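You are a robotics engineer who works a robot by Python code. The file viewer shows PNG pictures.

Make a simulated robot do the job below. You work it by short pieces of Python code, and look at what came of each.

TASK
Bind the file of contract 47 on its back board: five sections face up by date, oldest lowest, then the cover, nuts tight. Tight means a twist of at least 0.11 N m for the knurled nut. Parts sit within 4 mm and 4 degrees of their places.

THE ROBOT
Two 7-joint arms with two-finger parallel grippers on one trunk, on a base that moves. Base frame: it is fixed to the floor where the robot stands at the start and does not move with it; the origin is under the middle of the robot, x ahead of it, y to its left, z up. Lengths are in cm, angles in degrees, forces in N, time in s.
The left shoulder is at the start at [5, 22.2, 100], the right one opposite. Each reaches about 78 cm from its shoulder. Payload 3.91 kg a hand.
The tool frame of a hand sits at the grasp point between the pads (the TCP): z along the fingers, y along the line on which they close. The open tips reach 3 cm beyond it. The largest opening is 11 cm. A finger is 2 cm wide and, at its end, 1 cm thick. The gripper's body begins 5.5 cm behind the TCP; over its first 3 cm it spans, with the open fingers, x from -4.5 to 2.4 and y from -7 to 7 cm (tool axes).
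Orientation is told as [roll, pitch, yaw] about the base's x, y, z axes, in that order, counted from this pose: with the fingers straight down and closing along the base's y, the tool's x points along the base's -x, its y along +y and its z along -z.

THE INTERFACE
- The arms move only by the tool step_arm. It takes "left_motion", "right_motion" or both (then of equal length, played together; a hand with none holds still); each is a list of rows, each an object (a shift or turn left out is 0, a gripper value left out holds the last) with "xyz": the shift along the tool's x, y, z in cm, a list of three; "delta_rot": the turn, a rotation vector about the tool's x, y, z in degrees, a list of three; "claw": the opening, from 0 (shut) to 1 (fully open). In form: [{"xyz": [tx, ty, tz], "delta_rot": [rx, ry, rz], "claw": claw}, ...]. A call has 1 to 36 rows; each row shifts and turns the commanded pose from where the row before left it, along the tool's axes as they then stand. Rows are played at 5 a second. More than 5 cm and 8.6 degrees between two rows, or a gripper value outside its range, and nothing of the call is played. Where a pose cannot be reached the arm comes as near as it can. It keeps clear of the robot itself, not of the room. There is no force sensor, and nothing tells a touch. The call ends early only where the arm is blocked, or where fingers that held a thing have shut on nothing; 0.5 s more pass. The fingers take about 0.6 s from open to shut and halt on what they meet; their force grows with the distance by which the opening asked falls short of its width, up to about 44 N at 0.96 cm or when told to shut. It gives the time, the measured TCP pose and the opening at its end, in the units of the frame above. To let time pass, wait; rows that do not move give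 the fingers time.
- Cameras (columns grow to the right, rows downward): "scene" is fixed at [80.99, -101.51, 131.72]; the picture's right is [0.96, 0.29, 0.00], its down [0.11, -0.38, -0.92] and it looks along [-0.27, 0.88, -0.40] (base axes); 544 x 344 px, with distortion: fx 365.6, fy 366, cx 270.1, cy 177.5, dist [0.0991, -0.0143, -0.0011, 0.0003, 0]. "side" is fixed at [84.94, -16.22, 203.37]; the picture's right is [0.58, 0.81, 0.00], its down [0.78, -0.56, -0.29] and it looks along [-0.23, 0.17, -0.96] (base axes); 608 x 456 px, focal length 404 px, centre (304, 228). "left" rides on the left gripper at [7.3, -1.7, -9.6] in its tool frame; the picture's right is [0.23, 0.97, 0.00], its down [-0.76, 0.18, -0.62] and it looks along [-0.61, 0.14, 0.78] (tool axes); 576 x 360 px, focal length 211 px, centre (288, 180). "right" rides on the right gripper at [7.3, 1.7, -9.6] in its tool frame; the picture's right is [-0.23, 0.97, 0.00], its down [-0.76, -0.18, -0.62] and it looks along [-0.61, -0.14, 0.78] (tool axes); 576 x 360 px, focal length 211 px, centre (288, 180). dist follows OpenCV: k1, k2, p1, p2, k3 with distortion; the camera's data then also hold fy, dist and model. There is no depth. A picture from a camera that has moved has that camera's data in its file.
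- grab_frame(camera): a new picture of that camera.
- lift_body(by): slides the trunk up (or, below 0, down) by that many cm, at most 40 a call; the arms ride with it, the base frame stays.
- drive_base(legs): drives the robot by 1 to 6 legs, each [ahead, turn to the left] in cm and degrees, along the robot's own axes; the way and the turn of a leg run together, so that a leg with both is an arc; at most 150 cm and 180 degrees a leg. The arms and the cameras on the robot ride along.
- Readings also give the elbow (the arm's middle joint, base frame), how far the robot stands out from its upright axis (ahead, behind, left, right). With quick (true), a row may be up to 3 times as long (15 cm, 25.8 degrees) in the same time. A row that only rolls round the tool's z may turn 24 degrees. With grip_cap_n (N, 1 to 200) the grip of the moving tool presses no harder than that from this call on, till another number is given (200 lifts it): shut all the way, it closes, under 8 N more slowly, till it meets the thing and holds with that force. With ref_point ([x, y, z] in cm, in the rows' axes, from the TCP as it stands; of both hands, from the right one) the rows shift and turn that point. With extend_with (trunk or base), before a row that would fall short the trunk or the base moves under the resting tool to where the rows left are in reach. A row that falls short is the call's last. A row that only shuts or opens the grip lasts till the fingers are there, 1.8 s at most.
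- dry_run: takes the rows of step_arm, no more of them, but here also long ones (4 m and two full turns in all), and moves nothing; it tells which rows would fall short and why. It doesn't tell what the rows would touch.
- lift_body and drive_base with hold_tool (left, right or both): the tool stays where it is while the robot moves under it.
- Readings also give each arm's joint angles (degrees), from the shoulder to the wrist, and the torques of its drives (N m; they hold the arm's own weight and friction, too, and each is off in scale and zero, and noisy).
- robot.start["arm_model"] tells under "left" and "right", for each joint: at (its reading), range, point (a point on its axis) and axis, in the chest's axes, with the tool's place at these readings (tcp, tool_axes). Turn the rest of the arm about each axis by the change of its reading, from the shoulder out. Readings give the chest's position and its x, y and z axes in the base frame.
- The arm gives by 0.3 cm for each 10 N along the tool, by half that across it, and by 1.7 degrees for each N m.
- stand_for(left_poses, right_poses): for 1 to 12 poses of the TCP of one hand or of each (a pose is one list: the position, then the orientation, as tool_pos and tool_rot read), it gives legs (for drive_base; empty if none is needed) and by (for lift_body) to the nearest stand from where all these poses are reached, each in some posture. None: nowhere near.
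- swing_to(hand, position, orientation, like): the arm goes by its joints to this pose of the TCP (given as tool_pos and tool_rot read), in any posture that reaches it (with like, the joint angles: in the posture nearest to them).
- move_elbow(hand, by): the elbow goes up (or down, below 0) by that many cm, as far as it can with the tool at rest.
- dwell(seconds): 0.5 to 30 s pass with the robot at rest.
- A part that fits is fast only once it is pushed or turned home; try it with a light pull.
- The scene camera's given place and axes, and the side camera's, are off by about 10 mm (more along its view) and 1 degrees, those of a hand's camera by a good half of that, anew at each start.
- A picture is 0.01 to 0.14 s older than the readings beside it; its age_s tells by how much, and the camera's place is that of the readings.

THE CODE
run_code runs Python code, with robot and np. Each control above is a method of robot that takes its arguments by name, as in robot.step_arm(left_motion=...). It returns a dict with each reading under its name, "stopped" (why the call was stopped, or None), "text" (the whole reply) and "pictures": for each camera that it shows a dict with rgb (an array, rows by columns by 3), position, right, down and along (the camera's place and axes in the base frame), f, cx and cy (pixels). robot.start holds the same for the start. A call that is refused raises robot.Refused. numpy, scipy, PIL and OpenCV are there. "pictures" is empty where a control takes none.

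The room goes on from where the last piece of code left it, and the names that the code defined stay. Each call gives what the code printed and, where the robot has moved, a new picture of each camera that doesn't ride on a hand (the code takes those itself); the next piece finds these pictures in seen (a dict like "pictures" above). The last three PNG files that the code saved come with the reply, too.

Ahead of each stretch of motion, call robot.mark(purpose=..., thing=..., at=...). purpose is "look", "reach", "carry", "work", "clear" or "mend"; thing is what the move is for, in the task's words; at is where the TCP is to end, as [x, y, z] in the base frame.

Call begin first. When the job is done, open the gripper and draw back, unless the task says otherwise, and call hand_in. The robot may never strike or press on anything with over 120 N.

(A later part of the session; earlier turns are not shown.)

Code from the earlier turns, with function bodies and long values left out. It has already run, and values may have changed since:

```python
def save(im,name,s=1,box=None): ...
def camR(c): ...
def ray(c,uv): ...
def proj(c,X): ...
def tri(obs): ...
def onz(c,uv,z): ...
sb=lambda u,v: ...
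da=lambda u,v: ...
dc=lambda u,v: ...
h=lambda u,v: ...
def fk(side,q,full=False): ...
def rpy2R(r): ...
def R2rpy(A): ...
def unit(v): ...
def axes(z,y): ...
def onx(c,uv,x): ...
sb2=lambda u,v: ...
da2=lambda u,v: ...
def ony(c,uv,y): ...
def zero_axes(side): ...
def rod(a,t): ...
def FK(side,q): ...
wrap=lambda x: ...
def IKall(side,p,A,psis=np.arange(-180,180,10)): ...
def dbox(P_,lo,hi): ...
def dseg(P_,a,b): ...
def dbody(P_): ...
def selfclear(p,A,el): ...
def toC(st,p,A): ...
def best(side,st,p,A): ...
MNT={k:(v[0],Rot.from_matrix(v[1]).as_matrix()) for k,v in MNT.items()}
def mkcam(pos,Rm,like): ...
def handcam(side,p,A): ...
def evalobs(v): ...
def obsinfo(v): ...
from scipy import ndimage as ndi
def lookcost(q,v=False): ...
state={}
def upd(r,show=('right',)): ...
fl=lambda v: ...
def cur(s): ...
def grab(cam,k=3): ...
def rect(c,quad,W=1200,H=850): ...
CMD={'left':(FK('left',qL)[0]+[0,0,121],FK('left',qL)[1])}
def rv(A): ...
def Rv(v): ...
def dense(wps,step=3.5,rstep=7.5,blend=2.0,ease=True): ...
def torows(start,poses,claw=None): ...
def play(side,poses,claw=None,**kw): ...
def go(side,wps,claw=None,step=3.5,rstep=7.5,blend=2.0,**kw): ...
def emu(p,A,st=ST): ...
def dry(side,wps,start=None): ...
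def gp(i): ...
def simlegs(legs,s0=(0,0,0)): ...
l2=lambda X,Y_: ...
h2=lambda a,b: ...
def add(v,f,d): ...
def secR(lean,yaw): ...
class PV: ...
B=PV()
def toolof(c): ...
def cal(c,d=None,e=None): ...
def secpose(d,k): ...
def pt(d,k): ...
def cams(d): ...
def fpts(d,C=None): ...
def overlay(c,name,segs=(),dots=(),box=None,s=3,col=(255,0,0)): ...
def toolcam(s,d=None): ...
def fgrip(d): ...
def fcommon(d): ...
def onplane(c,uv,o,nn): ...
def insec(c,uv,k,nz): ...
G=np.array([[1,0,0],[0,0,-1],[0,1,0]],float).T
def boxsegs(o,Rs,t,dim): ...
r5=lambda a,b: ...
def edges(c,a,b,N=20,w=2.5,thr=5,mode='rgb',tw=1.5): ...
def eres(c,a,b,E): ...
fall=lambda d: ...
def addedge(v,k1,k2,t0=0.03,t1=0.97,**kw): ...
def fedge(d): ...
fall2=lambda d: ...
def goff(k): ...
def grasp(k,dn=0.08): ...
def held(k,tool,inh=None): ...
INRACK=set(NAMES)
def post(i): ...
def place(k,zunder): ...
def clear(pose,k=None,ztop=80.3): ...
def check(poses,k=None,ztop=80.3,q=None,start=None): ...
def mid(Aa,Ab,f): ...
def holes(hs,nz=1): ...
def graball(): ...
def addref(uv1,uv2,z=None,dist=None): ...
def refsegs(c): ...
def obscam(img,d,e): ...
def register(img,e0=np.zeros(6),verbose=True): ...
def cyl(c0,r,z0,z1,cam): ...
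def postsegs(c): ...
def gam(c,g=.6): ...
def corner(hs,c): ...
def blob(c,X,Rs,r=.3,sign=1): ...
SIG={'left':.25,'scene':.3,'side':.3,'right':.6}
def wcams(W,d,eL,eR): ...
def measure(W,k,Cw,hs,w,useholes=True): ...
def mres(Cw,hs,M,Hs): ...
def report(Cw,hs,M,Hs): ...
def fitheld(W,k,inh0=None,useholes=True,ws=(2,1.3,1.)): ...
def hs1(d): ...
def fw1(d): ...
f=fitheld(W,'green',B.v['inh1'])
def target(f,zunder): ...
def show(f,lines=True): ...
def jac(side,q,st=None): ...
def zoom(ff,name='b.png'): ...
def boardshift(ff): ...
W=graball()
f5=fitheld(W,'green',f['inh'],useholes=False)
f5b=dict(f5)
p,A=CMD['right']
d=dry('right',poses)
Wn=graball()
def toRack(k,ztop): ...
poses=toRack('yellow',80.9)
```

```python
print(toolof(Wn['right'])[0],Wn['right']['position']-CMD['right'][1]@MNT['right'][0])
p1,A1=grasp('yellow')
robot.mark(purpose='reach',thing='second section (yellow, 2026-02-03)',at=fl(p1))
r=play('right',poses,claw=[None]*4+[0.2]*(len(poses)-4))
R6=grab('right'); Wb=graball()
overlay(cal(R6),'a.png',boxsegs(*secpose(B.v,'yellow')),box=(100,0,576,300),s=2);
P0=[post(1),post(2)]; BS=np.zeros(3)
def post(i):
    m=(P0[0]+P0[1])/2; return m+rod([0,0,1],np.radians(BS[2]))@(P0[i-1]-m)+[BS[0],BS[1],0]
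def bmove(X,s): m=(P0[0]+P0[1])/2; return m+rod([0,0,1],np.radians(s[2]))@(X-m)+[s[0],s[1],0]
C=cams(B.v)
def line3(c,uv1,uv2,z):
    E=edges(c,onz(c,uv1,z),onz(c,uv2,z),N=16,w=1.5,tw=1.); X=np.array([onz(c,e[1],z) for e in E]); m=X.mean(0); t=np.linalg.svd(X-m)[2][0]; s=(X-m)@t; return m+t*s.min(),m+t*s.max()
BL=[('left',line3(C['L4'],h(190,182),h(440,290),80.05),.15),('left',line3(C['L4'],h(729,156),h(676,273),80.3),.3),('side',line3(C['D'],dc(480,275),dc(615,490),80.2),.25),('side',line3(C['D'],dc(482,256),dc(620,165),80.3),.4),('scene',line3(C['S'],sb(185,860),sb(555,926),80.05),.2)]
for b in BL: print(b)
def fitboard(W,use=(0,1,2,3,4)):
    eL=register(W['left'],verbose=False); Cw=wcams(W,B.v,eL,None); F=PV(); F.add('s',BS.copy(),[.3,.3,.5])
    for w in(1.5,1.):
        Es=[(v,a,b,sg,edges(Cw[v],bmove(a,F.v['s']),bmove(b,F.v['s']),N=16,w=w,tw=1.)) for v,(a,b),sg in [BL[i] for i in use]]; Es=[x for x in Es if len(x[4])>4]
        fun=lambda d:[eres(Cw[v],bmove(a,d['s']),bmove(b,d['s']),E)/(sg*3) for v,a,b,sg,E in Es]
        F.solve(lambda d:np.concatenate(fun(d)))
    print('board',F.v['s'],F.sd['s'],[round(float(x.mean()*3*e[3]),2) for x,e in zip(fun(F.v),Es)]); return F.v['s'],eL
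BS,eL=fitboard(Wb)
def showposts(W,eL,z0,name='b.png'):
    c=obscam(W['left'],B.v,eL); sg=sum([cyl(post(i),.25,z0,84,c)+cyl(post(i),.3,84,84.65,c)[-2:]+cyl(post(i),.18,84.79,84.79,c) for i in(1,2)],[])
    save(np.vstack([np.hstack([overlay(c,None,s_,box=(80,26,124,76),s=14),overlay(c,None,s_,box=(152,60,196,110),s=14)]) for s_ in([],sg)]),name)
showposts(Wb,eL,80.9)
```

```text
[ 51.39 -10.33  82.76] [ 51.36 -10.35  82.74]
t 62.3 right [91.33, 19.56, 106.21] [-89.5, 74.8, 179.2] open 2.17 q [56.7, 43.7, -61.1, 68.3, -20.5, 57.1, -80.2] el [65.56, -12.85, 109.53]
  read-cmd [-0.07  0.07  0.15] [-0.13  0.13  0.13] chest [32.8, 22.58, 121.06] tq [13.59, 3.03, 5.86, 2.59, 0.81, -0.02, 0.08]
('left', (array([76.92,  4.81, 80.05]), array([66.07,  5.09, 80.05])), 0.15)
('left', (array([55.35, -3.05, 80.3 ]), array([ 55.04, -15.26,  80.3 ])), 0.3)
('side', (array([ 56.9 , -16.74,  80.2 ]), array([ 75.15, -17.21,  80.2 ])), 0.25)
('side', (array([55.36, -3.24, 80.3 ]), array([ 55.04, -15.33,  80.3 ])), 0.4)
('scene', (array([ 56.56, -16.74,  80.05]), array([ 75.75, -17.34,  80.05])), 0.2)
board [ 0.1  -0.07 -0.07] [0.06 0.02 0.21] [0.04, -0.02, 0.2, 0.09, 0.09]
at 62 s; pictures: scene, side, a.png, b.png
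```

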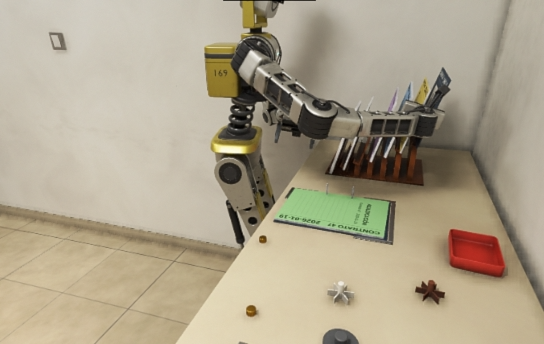

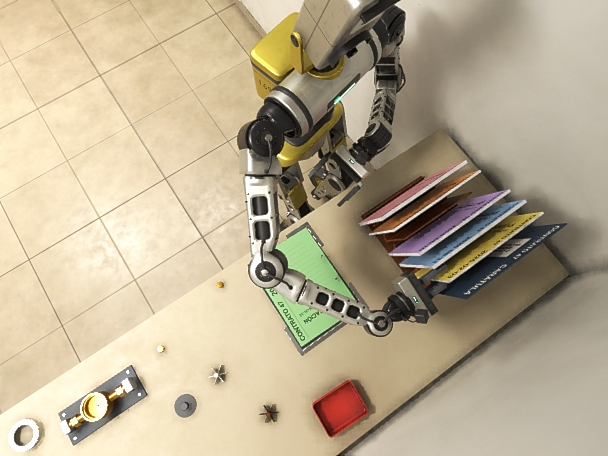

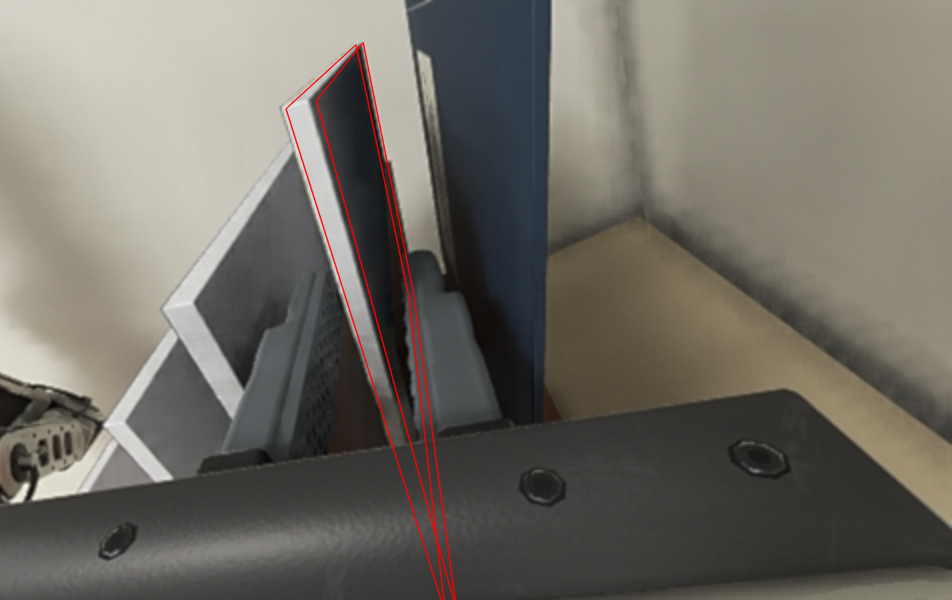

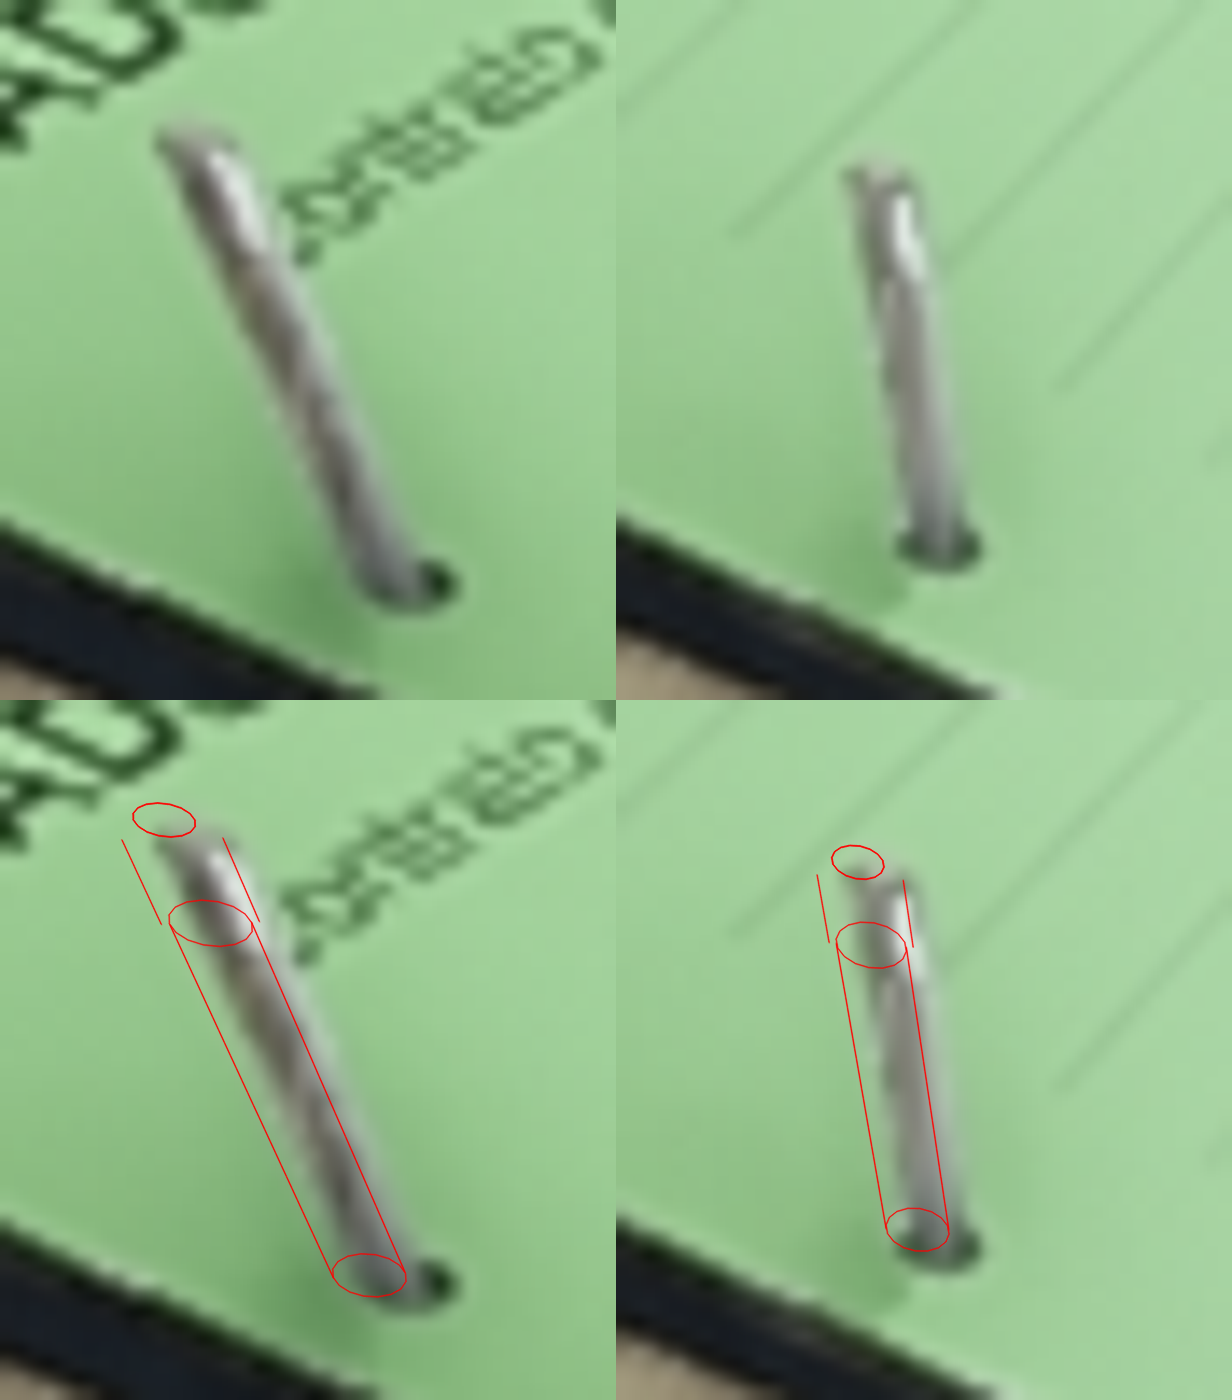

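```python
def postpts(c,X,z0,z1=84.6):
    im=c['rgb'].astype(np.float32); out=[]; s=np.arange(-7,7.01,.1)
    for z in np.arange(z0,z1+1e-6,.1):
        p0=proj(c,np.r_[X[:2],z]); tg=unit(proj(c,np.r_[X[:2],z+.01])-p0); nn=np.array([-tg[1],tg[0]]); g=p0+s[:,None]*nn-.5
        pr=np.stack([ndi.map_coordinates(im[...,k],[g[:,1],g[:,0]],order=1) for k in range(3)],1); ch=pr-pr.mean(1,keepdims=True)
        bg=np.median(ch[np.abs(s)>5.5],0); a=np.clip((1-ch@bg/(bg@bg)-.25)/.45,0,1); c0=0
        for _ in range(3): w=a*(np.abs(s-c0)<4); c0=(w@s)/max(w.sum(),1e-6)
        out.append((z,p0+c0*nn,w.sum()*.1))
    return out
def fitboard(W,z0,use=(0,2,4)):
    eL=register(W['left'],verbose=False); Cw=wcams(W,B.v,eL,None); F=PV(); F.add('s',BS.copy(),[.3,.3,.5])
    for w in(1.5,1.):
        Es=[(v,a,b,sg,edges(Cw[v],bmove(a,F.v['s']),bmove(b,F.v['s']),N=16,w=w,tw=1.)) for v,(a,b),sg in [BL[i] for i in use]]; Es=[x for x in Es if len(x[4])>4]
        for X in P0:
            pp=postpts(Cw['left'],bmove(X,F.v['s']),z0); Es.append(('left',np.r_[X[:2],80],np.r_[X[:2],85],.2*np.sqrt(len(pp)/9),[((z-80)/5,uv) for z,uv,_ in pp]))
        fun=lambda d:[eres(Cw[v],bmove(a,d['s']),bmove(b,d['s']),E)/(sg*3) for v,a,b,sg,E in Es]
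        F.solve(lambda d:np.concatenate(fun(d)))
    print('board',F.v['s'],F.sd['s'],[(round(float(x.mean()*3*e[3]),2),round(float(x.std()*3*e[3]),2)) for x,e in zip(fun(F.v),Es)],'width',np.median([x[2] for x in pp]).round(1)); return F.v['s'],eL
BS=np.array([-.1,-.05,0]); fitboard(Wn,81.4); BS,eL=fitboard(Wb,81.4); showposts(Wb,eL,80.9)
INRACK.discard('yellow')
ph,Ah=place('yellow',85.7); U_,N_,V_=A1[:,0],-A1[:,1],A1[:,2]
wps=[(p1+2.5*U_+.4*N_,A1),(p1+6*U_+.7*N_-3*V_,A1),(p1+20.5*U_+.7*N_-11*V_,A1),(np.array([82,-8,120.]),mid(A1,Ah,.04)),(np.array([70,-15,107.]),mid(A1,Ah,.33)),(ph+[0,0,4],Ah),(ph,Ah)]
poses=dense([CMD['right']]+wps,step=[1.5,2.5,3.5,4,4,3.5,1.6],rstep=7.5); check(poses,'yellow',80.9); print(dry('right',poses[:36])['text']); print([round(float(clear(p,'yellow')['sec']),1) for p in poses])
```

```text
board [-0.1  -0.07 -0.09] [0.02 0.02 0.18] [(0.05, 0.06), (0.12, 0.06), (0.09, 0.07), (-0.09, 0.05), (0.1, 0.12)] width 5.0
board [-0.11 -0.07 -0.05] [0.02 0.02 0.18] [(0.04, 0.04), (0.11, 0.3), (0.07, 0.07), (-0.06, 0.08), (0.07, 0.12)] width 5.2
34 rows {'sec': (-0.1, 11), 'rest': (-0.7, 0), 'table': (0.9, 33), 'posts': (0.9, 33), 'stack': (3.7, 33), 'left': (9.7, 29), 'body': (11.4, 30)}
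 qmin [ -37.   44. -146.   56.  -22.   57. -132.] qmax [ 80. 108. -59. 117.  88. 103. -60.] end [ -34.   67.  -63.  109.   87.   99. -128.] self 9.3
every row is in reach
[1.9, 1.8, 1.5, 1.8, 2.4, 2.4, 2.4, 2.4, 2.4, 2.0, 0.4, 0.9, 0.7, 1.0, 2.6, 3.5, 2.8, 2.0, 1.8, 2.6, 3.5, 3.8, 3.7, 4.1, 5.3, 6.8, 8.2, 10.0, 11.9, 13.8, 14.7, 14.7, 14.7, 14.7]
at 62 s; pictures: scene, side, b.png
```

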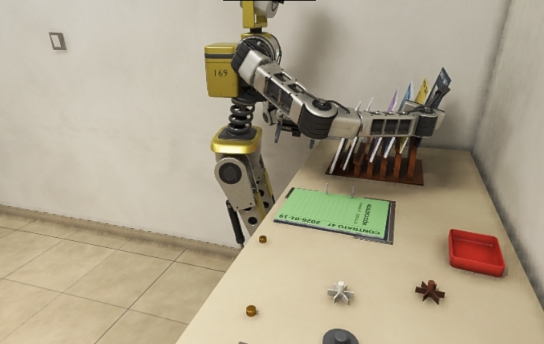

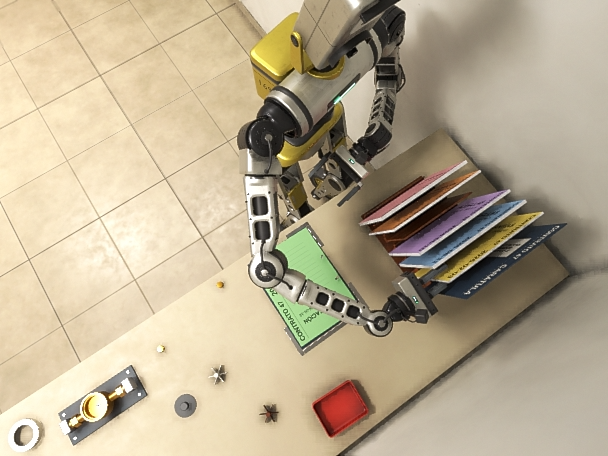

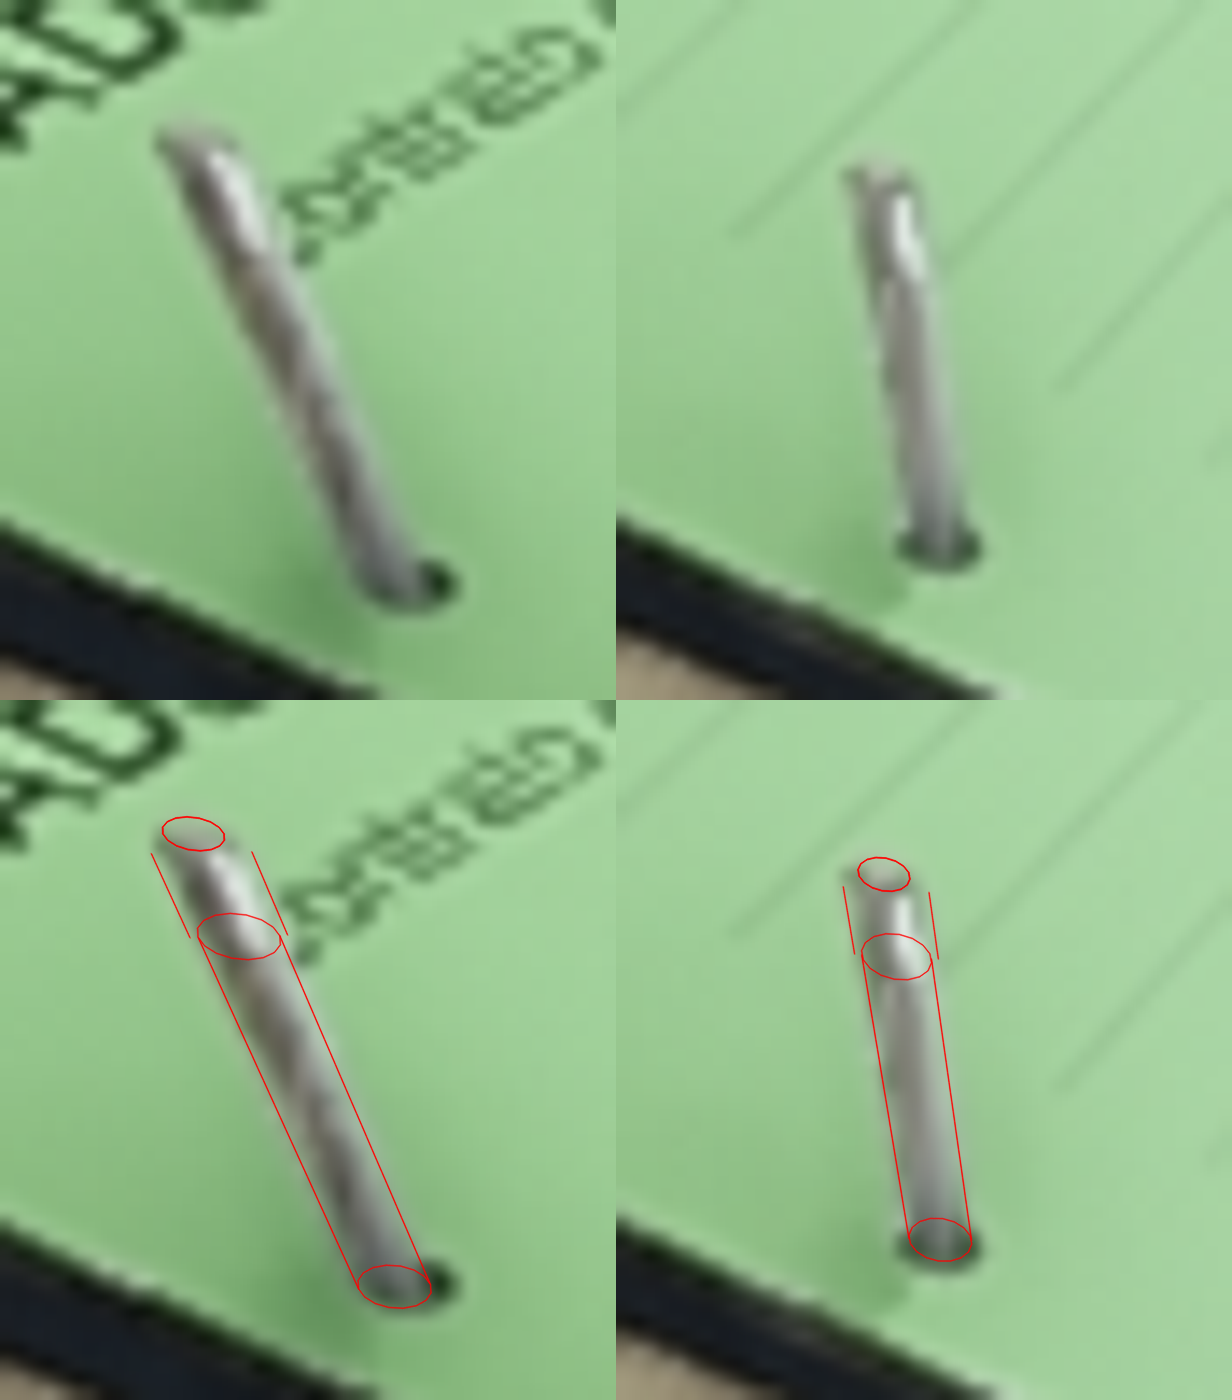

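```python
wps=[(p1+2.5*U_+.3*N_,A1),(p1+6*U_+.7*N_-3*V_,A1),(p1+22.5*U_+.5*N_-14*V_,A1),(np.array([86,-11,123.]),mid(A1,Ah,.02)),(np.array([71,-15.5,108.]),mid(A1,Ah,.31)),(ph+[0,0,4],Ah),(ph,Ah)]
poses=dense([CMD['right']]+wps,step=[1.5,2.5,3.5,4.2,4.5,4,1.6],rstep=7.5); check(poses,'yellow',80.9); d=dry('right',poses[:36]); print(d['text']); cl=[round(float(clear(p,'yellow')['sec']),1) for p in poses]; print(cl)
def gripcarry(k,label,poses,zfin):
    r=play('right',[CMD['right']],claw=0)
    assert abs(state['right_opening']-B.v[k][5])<.2,'opening'
    robot.mark(purpose='carry',thing=label,at=fl(place(k,zfin)[0]))
    r=play('right',poses)
if min(cl[4:])>1.9 and 'every row' in d['text'] and len(poses)<=36:
    gripcarry('yellow','second section (yellow, 2026-02-03)',poses,83.1)
    W=graball(); f=fitheld(W,'yellow'); show(f)
```

```text
34 rows {'sec': (1.0, 15), 'rest': (-0.7, 0), 'table': (0.9, 33), 'posts': (0.9, 33), 'stack': (3.7, 33), 'left': (9.7, 29), 'body': (11.4, 30)}
 qmin [ -66.   -5. -128.   47.  -22.   39. -130.] qmax [ 84. 107.  30. 118.  72.  98. -59.] end [-61.  -4.  24. 109.  -3.  42. -69.] self 0.5
every row is in reach
[1.9, 1.8, 1.6, 1.9, 2.4, 2.4, 2.5, 2.5, 2.7, 3.9, 3.7, 2.2, 1.0, 2.2, 1.3, 1.6, 2.5, 3.5, 3.3, 3.3, 3.9, 3.9, 3.7, 4.2, 5.3, 6.7, 8.1, 9.9, 11.8, 13.7, 14.6, 14.7, 14.7, 14.7]
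at 62 s; pictures: scene, side
```

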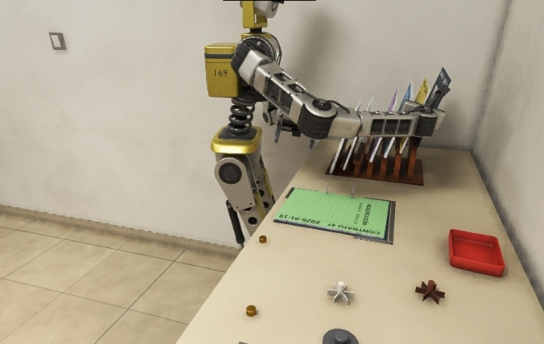

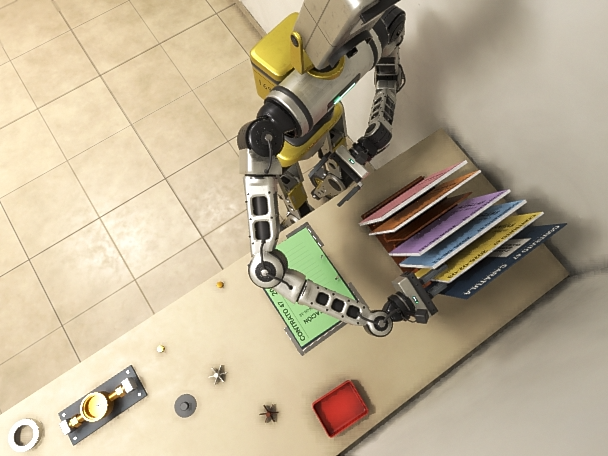

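```python
Au=Rv(-7*N_)@A1
wps=[(p1+2.5*U_+.3*N_,A1),(p1+6*U_+.7*N_-3*V_,A1),(p1+22*U_+.5*N_-14*V_,Au),(np.array([86,-11,123.]),mid(Au,Ah,.02)),(np.array([71,-17,108.]),mid(Au,Ah,.31)),(ph+[0,0,4],Ah),(ph,Ah)]
poses=dense([CMD['right']]+wps,step=[1.5,2.5,3.5,4.2,4.5,4,1.6],rstep=7.5); check(poses,'yellow',80.9); d=dry('right',poses[:36]); print(d['text']); cl=[round(float(clear(p,'yellow')['sec']),1) for p in poses]; print(cl)
if min(cl[4:])>1.9 and 'every row' in d['text'] and len(poses)<=36:
    gripcarry('yellow','second section (yellow, 2026-02-03)',poses,83.1)
    W=graball(); f=fitheld(W,'yellow'); show(f)
```

```text
34 rows {'sec': (1.6, 3), 'rest': (-0.7, 0), 'table': (0.9, 33), 'posts': (0.9, 33), 'stack': (3.7, 33), 'left': (9.8, 29), 'body': (11.4, 30)}
 qmin [ -66.   44. -130.   52.  -21.   57. -130.] qmax [ 78. 105. -29. 117.  82. 104. -62.] end [ -51.   61.  -40.  109.   81.   89. -127.] self 9.3
every row is in reach
[1.9, 1.8, 1.6, 1.8, 2.4, 2.4, 2.5, 2.5, 2.8, 4.2, 5.0, 4.1, 3.3, 3.2, 4.0, 3.6, 2.9, 3.2, 4.3, 5.2, 5.4, 5.0, 5.0, 5.6, 6.5, 7.8, 9.1, 10.6, 12.3, 13.9, 14.7, 14.7, 14.7, 14.7]
t 62.9 right [91.37, 19.54, 106.22] [-89.3, 74.9, 179.2] open 0.47 q [56.7, 43.7, -61.1, 68.3, -20.6, 56.9, -80.3] el [65.42, -13.2, 109.49]
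  read-cmd [-0.03  0.05  0.16] [-0.18  0.03 -0.06] chest [32.81, 22.57, 121.05] tq [12.83, 2.85, 5.94, 2.99, 0.87, 0.32, 0.07]
t 70.2 right [56.54, -10.63, 86.16] [-89.9, -0.3, 88.9] open 0.47 q [-2.6, 69.6, -101.2, 108.9, 95.6, 110.6, -126.5] el [47.31, -25.1, 108.88]
  read-cmd [ 0.13 -0.15  0.19] [0.3  0.09 0.32] chest [32.87, 22.54, 121.05] tq [0.64, 8.53, 0.09, 3.08, -1.0, 1.42, 0.1]
eL [ 0.01 -0.   -0.05 -0.06 -0.08  0.03] inh [-0.06 -0.02 -0.2  -0.14  0.1  -0.16] eR [-0.05  0.   -0.02 -0.01  0.03 -0.01]
[('left', 'BRfBLf', -0.1), ('left', 'BRbBLb', 0.2), ('left', 'BRfTRf', -0.03), ('scene', 'TRbTLb', 0.01), ('scene', 'BRfBLf', -0.05), ('scene', 'BLfTLf', -0.02), ('scene', 'BRfTRf', -0.06), ('side', 'BRfBLf', -0.23), ('side', 'TRfTLf', 0.25), ('side', 'BLfTLf', -0.12), ('side', 'BRfTRf', 0.2), ('right', 'BRbTRb', -0.81), ('right', 'BRfTRf', 0.79), ('right', 'TRbTLb', 0.03), ('right', 'BLbTLb', -0.22)]
[('left', array([ 0.05, -0.05])), ('left', array([-0.01, -0.09])), ('side', array([0.01, 0.02])), ('side', array([-0.02,  0.06]))]
hole 1 underside - post tip [-0.2  -0.03  1.03]
hole 2 underside - post tip [-0.2   0.03  1.  ]
tilt [0.15 0.32 0.27]
at 70 s; pictures: scene, side, a.png, c.png, b.png
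```

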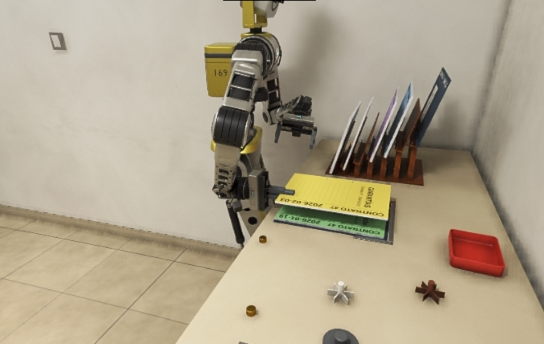

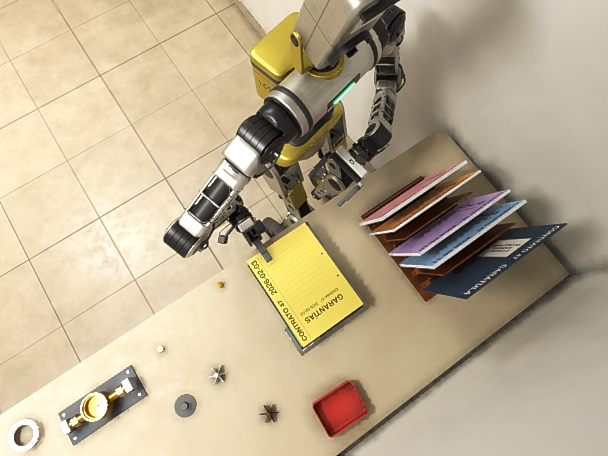

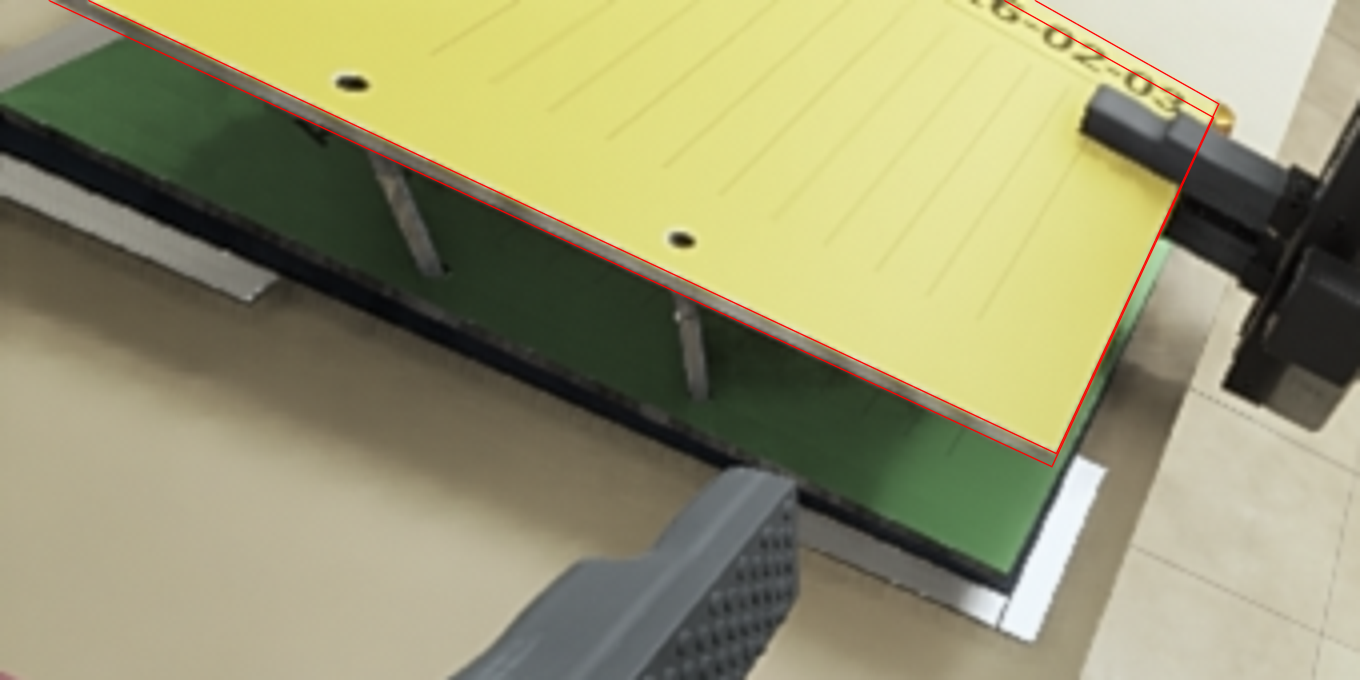

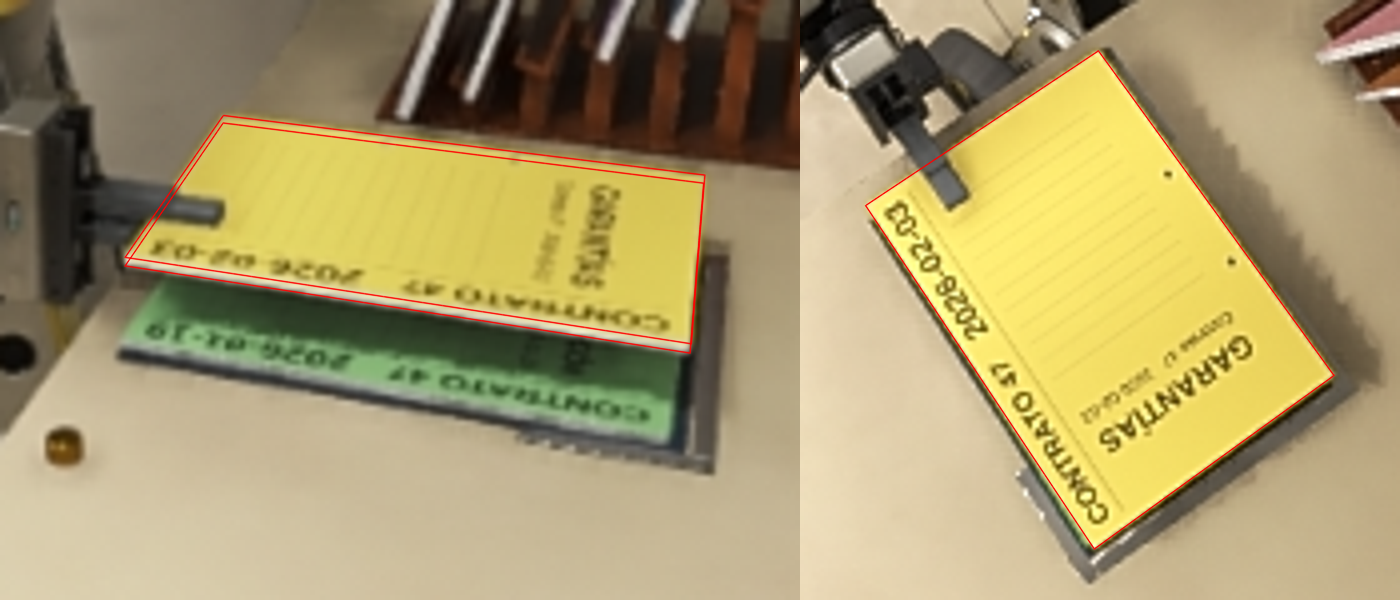

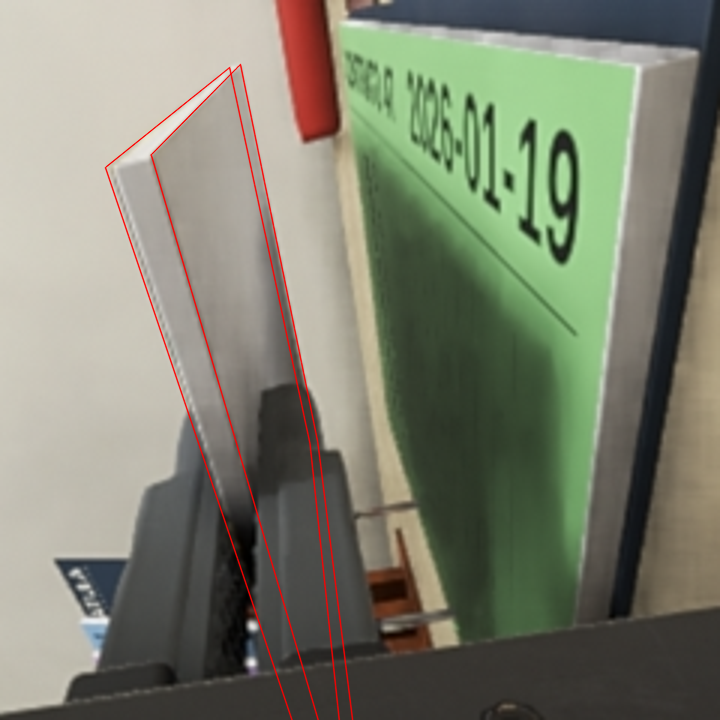

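```python
B.v['yellow'][5]=.5; B.v['green'][5]=.6
def report(Cw,hs,M,Hs):
    e=[float(eres(Cw[v],corner(hs,a),corner(hs,b),E).mean())/SIG[v] for v,a,b,E in M]; print('edges',len(M),'worst',round(max(np.abs(e)),1),[(v,(proj(Cw[v],holes(hs)[i])-uv).round(2)) for v,i,uv in Hs])
    print('holes - tips',holes(hs,-1)[0]-post(1),holes(hs,-1)[1]-post(2),'tilt',rv(hs[1]@G@place('green',0)[1].T))
def place(k,zunder):
    t,dim=secpose(B.v,k)[2:]; v=rod([0,0,1],np.radians(-1.45+BS[2]))@[1,0,0]; nz=np.array([0,0,1.]); Rs=np.array([np.cross(v,nz),v,nz]).T
    m=(post(1)+post(2))/2; o=np.array([m[0],m[1],zunder+t/2])+Rs@[dim[0]/2-dim[2],0,0]
    return o+Rs@goff(k),Rs@G
r=go('right',[target(f,85.2),target(f,84.35)],step=.45,blend=1.2)
W=graball(); f2=fitheld(W,'yellow',f['inh'],useholes=False); zoom(f2)
```

```text
t 71.8 right [56.46, -10.44, 84.53] [-90.2, 0.0, 88.5] open 0.47 q [-11.3, 67.0, -89.8, 104.9, 94.1, 107.3, -126.0] el [45.41, -24.72, 108.2]
  read-cmd [-0.06 -0.05  0.07] [0.15 0.12 0.28] chest [32.87, 22.54, 121.06] tq [0.2, 8.23, 0.3, 2.74, -1.0, 1.49, 0.12]
eL [ 0.22 -0.29  0.25  0.35  0.47  0.17] inh [-0.06 -0.07 -0.04 -0.3   0.06  0.22] eR [-0.   -0.05  0.12  0.02  0.07  0.  ]
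edges 15 worst 1.0 []
holes - tips [ 0.05 -0.06 -0.4 ] [ 0.04 -0.07 -0.4 ] tilt [ 0.21  0.15 -0.06]
at 72 s; pictures: scene, side, b.png
```

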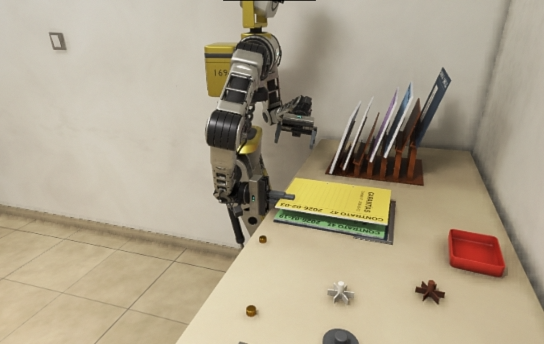

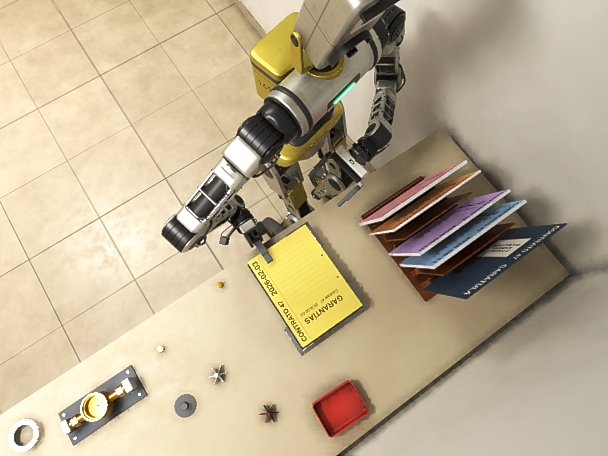

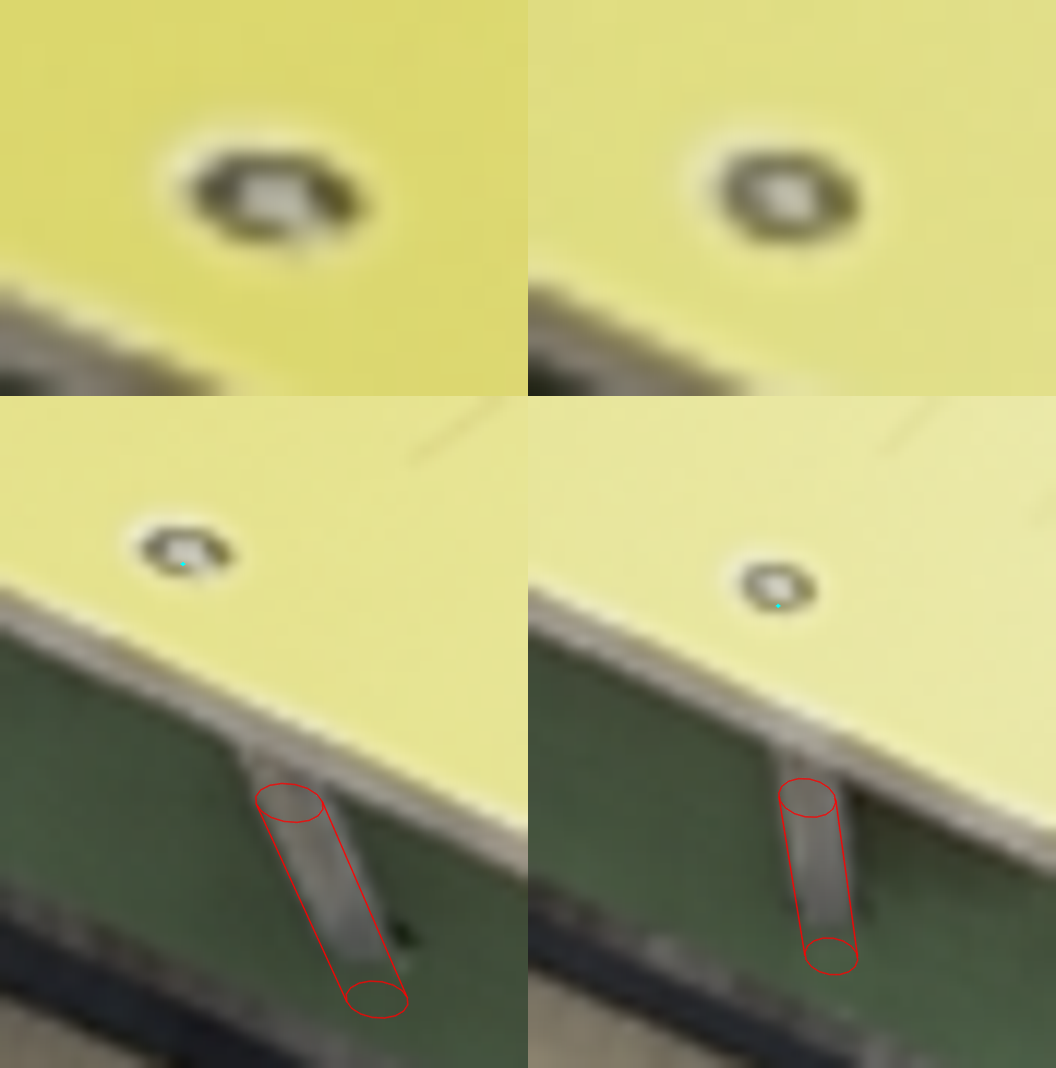

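```python
def register(img,e0=None,verbose=True):
    segs=refsegs(cams(B.v)['L4']); best_=None
    for e0 in(np.zeros(6),np.array([0,0,-.05,-.06,-.08,.03]),np.array([.05,-.02,-.03,.05,.06,.05]),np.array([0,0,-.1,-.12,-.16,.07])):
        F=PV(); F.add('e',[0]*6,[.12]*3+[.15]*3); F.v['e']=e0.copy()
        for w in(1.6,1.2,1.):
            c=obscam(img,B.v,F.v['e']); Es=[(a,b,edges(c,a,b,N=12,w=w,tw=1.,thr=3)) for a,b in segs]; Es=[x for x in Es if len(x[2])>4]
            if not Es: break
            r=F.solve(lambda d:np.concatenate([eres(obscam(img,B.v,d['e']),a,b,E)/.4 for a,b,E in Es]))
        if not Es: continue
        cost=r.cost+.5*(12*len(segs)-sum(len(x[2]) for x in Es))
        if best_ is None or cost<best_[0]: best_=(cost,F.v['e'])
    if verbose or best_[0]>6: print('reg',best_)
    return best_[1]
f2=fitheld(W,'yellow',f['inh'],useholes=False)
err=np.array([holes(f2['hs'],-1)[i]-post(i+1) for i in(0,1)])
def lower(f2,zfin,label):
    t7=state['right_joint torques'][6]; p,A=CMD['right']; e=np.mean([holes(f2['hs'],-1)[i]-post(i+1) for i in(0,1)],0); z=post(1)[2]+e[2]
    c=-np.r_[e[:2],0]*.8; z1=max(zfin,83.55)
    go('right',[(p+c+[0,0,-.15],A),(p+c+[0,0,z1-z],A)],step=[.2,.3],blend=1)
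    if state['right_joint torques'][6]<t7-.16: print('LOAD'); return False
    if zfin<z1-.05:
        go('right',[(p+c+[0,0,zfin-z],A)],step=.4,blend=1)
        if state['right_joint torques'][6]<t7-.16: print('LOAD'); return False
    return True
def release(label,t):
    p,A=CMD['right']; robot.mark(purpose='clear',thing=label,at=fl(p-5.3*A[:,2]))
    poses=[(p,A)]+dense([(p,A),(p-5.3*A[:,2]+[0,0,-.2],A)],step=1.2); d=dry('right',poses); assert 'every row' in d['text'],d['text']
    play('right',poses,claw=max(t+.8,1.25)/11)
if np.abs(err[:,:2]).max()<.09:
    lab_='second section (yellow, 2026-02-03)'
    if lower(f2,83.05,lab_):
        release(lab_,.5)
    ff=dict(f2); ff['W']=graball(); ff['hs']=held('yellow',place('yellow',80.9)); ff['eL']=register(ff['W']['left']); show(ff)
```

```text
eL [ 0.02  0.   -0.06 -0.04 -0.07  0.01] inh [-0.09 -0.04 -0.12 -0.15  0.18 -0.03] eR [-0.01  0.    0.06  0.01  0.   -0.02]
edges 15 worst 0.9 []
holes - tips [ 0.   -0.01 -0.51] [-0.   -0.03 -0.49] tilt [-0.05 -0.06 -0.2 ]
t 72.7 right [56.43, -10.41, 83.77] [-90.3, 0.0, 88.5] open 0.47 q [-11.3, 65.8, -89.7, 103.1, 94.3, 107.0, -125.4] el [45.38, -24.45, 107.43]
  read-cmd [-0.09 -0.03  0.05] [0.15 0.02 0.28] chest [32.87, 22.54, 121.06] tq [-0.14, 7.77, 0.54, 3.12, -0.97, 1.46, 0.13]
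t 73.6 right [56.48, -10.54, 83.28] [-90.3, 0.0, 88.5] open 0.47 q [-11.2, 65.1, -89.5, 101.9, 94.5, 106.7, -124.9] el [45.34, -24.15, 107.06]
  read-cmd [-0.04 -0.16  0.06] [0.15 0.02 0.28] chest [32.87, 22.54, 121.06] tq [-0.42, 7.3, 0.47, 2.53, -0.98, 1.46, 0.13]
t 75.9 right [51.16, -10.29, 83.15] [-90.3, 0.0, 88.5] open 1.26 q [-27.7, 60.8, -77.4, 98.9, 86.1, 107.9, -125.3] el [40.61, -24.17, 106.47]
  read-cmd [-0.06 -0.08  0.15] [0.15 0.02 0.28] chest [32.85, 22.55, 121.03] tq [-2.84, 5.78, -1.02, 2.17, -0.58, 0.96, 0.05]
reg (np.float64(14.757762096213117), array([ 0.07, -0.01,  0.04,  0.02,  0.01,  0.05]))
at 76 s; pictures: scene, side, a.png, c.png, b.png
```

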